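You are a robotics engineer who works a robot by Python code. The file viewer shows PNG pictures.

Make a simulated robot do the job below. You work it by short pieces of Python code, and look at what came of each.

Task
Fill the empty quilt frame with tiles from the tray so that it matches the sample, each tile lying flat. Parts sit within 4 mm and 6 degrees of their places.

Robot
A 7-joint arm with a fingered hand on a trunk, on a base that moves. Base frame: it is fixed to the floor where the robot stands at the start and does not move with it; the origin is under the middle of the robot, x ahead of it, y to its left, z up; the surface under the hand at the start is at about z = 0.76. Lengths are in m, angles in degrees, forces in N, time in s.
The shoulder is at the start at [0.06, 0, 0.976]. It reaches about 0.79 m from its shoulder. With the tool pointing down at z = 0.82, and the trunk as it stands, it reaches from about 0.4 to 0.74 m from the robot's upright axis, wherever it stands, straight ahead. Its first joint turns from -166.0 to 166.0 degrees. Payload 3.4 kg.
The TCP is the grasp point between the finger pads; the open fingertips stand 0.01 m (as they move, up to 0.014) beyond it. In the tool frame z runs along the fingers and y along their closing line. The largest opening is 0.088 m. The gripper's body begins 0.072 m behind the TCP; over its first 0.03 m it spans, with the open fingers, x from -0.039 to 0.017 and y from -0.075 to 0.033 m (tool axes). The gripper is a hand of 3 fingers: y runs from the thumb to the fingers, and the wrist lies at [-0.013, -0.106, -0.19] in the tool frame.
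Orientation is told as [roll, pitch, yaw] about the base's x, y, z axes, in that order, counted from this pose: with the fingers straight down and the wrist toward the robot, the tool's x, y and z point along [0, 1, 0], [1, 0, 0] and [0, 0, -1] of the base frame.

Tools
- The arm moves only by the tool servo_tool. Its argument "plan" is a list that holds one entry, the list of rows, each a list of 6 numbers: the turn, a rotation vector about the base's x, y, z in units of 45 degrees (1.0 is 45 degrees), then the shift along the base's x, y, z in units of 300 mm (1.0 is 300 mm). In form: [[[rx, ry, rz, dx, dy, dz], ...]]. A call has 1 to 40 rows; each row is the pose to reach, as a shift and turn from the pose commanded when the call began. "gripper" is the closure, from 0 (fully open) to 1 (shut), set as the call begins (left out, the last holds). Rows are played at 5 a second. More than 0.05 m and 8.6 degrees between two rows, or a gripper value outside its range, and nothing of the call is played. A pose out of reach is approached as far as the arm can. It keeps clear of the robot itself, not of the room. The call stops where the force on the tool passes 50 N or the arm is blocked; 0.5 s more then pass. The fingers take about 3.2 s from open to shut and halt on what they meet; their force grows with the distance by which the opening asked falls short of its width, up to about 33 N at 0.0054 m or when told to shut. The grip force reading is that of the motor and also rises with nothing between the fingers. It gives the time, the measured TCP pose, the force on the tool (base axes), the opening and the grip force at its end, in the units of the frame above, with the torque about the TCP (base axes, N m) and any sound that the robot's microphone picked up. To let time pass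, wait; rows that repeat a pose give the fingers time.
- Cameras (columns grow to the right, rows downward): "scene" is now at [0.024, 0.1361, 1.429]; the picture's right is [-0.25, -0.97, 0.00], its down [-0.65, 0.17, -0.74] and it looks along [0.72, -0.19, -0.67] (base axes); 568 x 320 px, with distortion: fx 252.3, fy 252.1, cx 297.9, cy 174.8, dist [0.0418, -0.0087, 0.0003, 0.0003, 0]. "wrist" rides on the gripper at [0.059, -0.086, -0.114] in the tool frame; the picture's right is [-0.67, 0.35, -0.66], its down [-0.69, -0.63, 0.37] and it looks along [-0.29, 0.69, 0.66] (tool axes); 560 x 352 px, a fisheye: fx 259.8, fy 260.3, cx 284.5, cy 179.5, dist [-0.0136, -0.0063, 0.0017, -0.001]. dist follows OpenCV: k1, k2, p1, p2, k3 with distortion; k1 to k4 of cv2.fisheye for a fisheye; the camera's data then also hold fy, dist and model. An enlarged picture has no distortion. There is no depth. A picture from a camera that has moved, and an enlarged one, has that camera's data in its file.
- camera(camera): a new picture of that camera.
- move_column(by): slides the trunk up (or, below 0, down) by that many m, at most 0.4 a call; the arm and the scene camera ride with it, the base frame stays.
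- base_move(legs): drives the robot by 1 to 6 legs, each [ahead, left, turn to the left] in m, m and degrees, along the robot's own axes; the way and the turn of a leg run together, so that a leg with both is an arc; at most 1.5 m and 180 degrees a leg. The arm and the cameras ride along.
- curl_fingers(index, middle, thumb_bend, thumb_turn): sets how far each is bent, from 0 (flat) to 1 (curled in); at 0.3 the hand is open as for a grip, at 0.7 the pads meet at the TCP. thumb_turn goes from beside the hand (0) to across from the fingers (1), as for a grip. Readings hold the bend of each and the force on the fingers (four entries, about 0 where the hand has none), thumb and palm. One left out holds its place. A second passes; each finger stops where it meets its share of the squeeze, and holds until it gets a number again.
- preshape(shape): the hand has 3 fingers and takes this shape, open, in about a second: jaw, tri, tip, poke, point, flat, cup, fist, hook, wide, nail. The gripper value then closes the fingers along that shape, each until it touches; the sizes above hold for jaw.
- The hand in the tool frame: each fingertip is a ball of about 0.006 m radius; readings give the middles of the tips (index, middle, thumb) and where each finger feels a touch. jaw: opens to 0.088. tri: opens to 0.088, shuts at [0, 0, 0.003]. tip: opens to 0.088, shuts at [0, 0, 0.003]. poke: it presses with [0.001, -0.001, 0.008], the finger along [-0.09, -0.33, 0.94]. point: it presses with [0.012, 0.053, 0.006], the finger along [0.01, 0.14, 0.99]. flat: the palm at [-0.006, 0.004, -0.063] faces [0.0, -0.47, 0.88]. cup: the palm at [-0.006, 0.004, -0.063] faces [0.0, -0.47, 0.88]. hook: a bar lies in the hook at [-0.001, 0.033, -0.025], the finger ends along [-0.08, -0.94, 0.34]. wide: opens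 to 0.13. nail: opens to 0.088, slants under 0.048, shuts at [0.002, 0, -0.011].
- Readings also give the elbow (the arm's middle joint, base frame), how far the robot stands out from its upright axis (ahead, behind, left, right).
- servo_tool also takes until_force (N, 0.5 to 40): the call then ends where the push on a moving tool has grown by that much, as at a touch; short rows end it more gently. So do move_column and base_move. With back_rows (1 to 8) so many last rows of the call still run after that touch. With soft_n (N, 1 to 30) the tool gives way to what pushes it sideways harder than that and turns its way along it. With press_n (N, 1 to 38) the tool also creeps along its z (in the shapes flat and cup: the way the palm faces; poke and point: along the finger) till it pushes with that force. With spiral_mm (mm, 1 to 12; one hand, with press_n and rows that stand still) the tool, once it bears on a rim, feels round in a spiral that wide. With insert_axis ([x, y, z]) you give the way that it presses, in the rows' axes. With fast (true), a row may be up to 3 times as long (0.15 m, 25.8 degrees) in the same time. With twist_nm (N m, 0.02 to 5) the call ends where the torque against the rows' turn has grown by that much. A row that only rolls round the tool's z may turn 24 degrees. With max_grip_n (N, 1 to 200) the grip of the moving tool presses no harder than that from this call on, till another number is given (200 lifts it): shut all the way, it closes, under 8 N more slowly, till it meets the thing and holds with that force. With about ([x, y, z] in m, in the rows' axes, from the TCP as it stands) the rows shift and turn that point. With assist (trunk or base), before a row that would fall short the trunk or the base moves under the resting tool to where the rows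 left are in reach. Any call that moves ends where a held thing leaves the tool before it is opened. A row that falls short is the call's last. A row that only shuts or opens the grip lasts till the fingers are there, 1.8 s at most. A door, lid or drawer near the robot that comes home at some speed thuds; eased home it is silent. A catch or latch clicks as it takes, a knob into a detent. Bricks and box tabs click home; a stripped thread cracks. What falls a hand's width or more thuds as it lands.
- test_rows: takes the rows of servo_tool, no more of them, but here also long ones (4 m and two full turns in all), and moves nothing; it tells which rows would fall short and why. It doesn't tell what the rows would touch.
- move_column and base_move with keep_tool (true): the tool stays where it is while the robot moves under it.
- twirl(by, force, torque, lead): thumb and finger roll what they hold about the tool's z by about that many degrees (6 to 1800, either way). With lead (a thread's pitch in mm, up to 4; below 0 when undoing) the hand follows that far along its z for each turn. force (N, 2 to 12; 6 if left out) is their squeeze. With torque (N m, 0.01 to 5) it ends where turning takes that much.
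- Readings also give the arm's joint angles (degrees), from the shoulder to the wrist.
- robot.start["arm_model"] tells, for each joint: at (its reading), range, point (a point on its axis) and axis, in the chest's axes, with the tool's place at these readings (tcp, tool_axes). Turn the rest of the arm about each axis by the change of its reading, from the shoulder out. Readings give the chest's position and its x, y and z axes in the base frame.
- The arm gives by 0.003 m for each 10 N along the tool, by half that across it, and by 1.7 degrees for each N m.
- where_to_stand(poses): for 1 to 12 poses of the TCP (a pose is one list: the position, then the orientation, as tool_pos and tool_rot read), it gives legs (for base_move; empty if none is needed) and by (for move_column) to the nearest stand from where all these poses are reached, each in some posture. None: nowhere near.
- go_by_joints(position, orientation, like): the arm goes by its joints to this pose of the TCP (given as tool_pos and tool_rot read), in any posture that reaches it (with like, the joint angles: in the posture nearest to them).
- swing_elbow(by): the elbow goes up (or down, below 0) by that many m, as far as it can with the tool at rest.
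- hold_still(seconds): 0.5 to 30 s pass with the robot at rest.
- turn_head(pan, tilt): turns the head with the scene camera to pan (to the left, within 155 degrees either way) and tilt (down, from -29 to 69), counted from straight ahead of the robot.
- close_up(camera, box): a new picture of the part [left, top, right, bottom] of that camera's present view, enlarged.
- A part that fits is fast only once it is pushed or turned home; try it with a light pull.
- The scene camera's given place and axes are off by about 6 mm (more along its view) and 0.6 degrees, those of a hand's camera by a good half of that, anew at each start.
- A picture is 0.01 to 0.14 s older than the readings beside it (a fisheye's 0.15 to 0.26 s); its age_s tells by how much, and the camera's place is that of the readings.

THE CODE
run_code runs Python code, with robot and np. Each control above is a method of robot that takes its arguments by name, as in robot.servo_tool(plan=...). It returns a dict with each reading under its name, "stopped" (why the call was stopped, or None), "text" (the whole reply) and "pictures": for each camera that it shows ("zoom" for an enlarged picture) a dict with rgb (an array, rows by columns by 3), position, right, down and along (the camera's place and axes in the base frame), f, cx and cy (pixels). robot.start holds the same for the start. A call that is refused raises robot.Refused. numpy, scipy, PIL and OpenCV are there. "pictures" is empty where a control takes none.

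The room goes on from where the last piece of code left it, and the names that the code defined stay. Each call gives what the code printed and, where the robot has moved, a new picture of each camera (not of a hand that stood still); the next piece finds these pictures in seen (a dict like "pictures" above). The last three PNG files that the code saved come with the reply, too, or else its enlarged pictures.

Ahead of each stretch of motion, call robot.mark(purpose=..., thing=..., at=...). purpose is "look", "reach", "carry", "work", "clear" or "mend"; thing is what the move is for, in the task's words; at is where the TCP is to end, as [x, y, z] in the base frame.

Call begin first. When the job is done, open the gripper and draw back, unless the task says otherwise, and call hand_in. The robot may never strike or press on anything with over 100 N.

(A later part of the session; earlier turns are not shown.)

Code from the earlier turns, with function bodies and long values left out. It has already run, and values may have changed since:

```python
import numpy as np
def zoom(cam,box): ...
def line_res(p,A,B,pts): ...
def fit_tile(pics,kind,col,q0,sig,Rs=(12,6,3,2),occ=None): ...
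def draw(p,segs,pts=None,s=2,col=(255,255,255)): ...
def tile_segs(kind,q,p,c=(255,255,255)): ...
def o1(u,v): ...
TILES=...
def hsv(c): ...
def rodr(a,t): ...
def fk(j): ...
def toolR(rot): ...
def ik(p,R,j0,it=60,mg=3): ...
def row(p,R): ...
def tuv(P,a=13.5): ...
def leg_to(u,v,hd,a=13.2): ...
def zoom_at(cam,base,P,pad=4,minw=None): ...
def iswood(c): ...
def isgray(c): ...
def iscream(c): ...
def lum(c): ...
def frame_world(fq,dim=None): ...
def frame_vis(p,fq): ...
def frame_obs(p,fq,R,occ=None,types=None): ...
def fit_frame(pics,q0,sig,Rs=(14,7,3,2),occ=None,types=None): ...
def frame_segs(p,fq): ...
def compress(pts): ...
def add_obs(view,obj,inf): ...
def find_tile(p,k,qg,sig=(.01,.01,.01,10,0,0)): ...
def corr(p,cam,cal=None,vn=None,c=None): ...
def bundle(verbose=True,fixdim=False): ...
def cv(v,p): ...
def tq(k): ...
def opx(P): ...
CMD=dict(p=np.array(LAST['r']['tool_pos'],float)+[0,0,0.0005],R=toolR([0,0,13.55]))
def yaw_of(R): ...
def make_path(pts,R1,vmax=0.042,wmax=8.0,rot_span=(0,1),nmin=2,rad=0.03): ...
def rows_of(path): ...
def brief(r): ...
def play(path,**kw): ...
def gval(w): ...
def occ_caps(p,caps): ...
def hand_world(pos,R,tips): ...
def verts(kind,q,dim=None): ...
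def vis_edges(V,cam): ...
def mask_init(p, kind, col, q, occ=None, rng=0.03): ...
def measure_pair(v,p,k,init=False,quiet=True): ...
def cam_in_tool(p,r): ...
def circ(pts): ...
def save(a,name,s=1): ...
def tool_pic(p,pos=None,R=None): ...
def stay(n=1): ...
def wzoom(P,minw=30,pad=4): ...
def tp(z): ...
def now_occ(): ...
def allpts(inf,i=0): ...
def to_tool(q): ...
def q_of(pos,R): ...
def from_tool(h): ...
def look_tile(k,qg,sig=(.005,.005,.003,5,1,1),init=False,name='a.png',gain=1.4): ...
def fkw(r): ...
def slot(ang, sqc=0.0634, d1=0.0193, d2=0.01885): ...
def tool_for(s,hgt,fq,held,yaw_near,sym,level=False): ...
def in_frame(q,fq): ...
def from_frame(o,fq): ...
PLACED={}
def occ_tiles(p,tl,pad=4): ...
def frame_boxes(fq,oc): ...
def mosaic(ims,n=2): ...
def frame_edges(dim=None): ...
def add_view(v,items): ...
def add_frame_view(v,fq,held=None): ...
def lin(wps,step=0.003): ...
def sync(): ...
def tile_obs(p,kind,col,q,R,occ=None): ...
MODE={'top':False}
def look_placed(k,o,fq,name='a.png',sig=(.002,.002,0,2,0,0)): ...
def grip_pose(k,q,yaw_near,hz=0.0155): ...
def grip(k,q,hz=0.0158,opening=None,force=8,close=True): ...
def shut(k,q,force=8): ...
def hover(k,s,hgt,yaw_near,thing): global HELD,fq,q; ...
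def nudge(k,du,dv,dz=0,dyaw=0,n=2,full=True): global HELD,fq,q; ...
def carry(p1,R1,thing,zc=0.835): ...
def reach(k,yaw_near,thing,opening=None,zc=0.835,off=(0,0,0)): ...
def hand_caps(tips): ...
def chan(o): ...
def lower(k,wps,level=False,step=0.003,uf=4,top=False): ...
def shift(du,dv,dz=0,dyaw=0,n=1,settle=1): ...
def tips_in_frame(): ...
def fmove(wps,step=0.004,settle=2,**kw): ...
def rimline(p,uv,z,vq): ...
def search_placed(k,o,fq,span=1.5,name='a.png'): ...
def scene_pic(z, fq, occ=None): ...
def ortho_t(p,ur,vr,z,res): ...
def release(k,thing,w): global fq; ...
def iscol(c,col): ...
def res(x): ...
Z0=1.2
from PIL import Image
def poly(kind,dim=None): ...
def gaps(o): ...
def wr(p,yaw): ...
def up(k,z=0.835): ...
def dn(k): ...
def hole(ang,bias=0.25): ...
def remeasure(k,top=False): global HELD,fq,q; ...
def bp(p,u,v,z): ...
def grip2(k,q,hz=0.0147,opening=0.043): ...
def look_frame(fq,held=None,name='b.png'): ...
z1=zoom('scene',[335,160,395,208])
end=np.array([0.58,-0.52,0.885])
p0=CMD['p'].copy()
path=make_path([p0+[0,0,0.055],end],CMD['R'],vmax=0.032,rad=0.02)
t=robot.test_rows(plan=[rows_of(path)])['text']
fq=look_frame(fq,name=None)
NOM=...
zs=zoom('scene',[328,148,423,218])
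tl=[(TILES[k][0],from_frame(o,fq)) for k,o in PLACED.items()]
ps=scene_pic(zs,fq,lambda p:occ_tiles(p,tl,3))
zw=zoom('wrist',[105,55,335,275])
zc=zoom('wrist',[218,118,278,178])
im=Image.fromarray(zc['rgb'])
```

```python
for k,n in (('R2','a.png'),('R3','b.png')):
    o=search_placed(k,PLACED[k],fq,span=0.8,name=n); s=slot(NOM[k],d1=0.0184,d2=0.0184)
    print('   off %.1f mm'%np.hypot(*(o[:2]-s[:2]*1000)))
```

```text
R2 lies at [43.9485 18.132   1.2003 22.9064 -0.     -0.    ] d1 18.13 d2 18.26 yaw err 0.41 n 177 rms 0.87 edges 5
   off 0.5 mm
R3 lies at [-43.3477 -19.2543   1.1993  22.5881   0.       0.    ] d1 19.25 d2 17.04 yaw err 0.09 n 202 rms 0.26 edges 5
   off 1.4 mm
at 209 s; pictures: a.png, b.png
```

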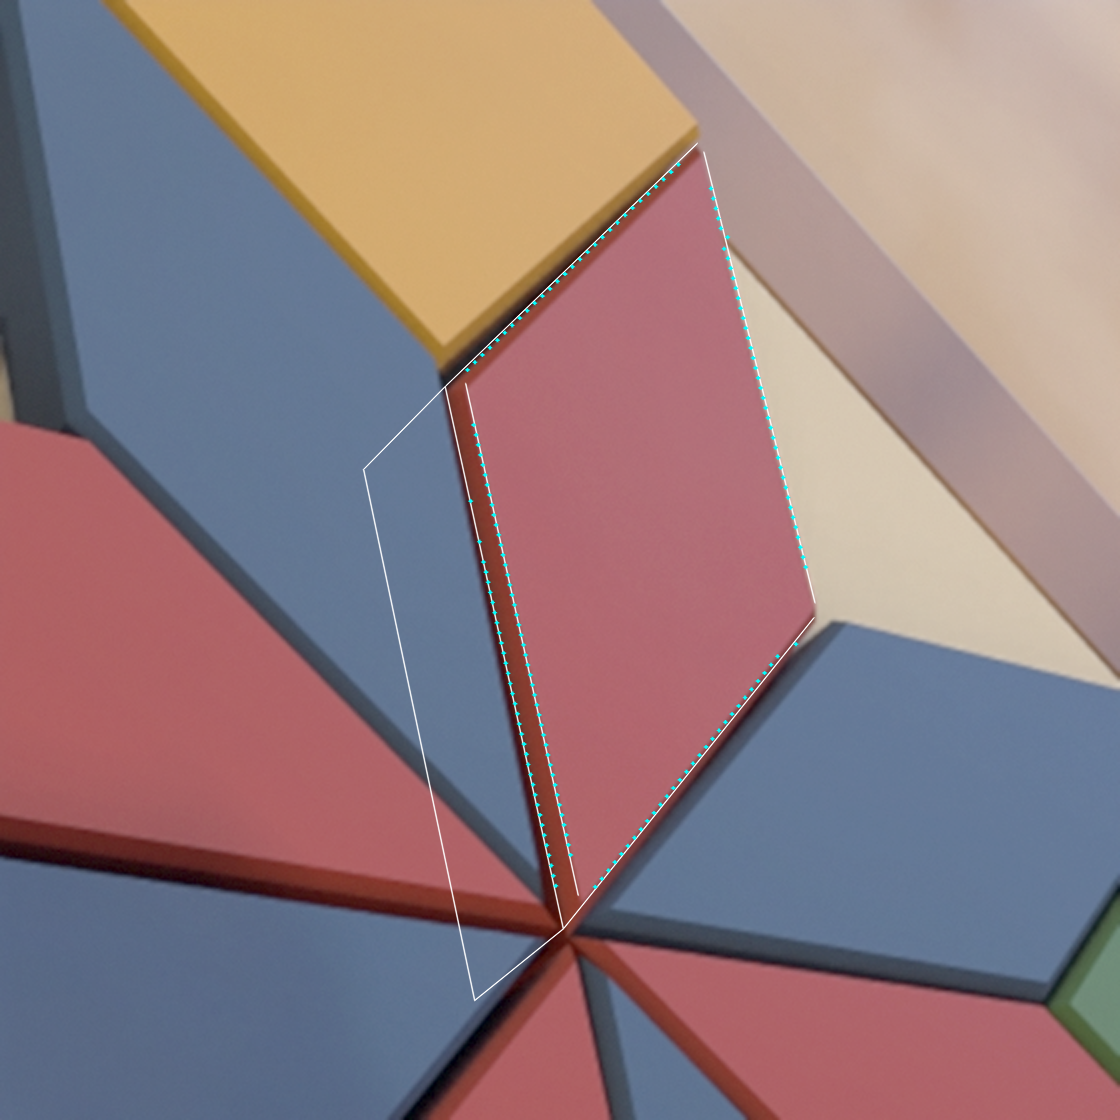

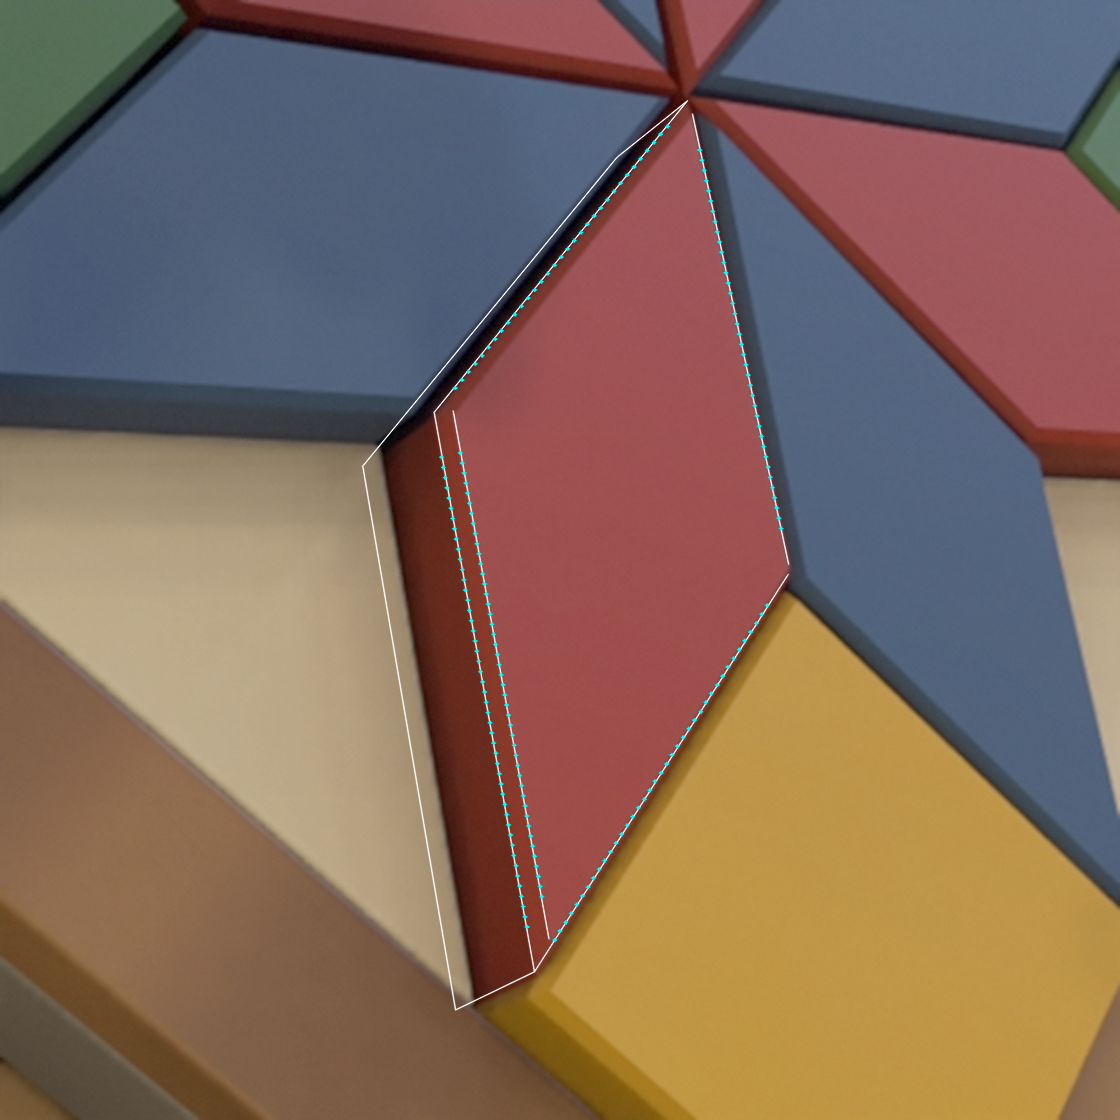

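Request:
hand_in()

```text
Handed in.
```

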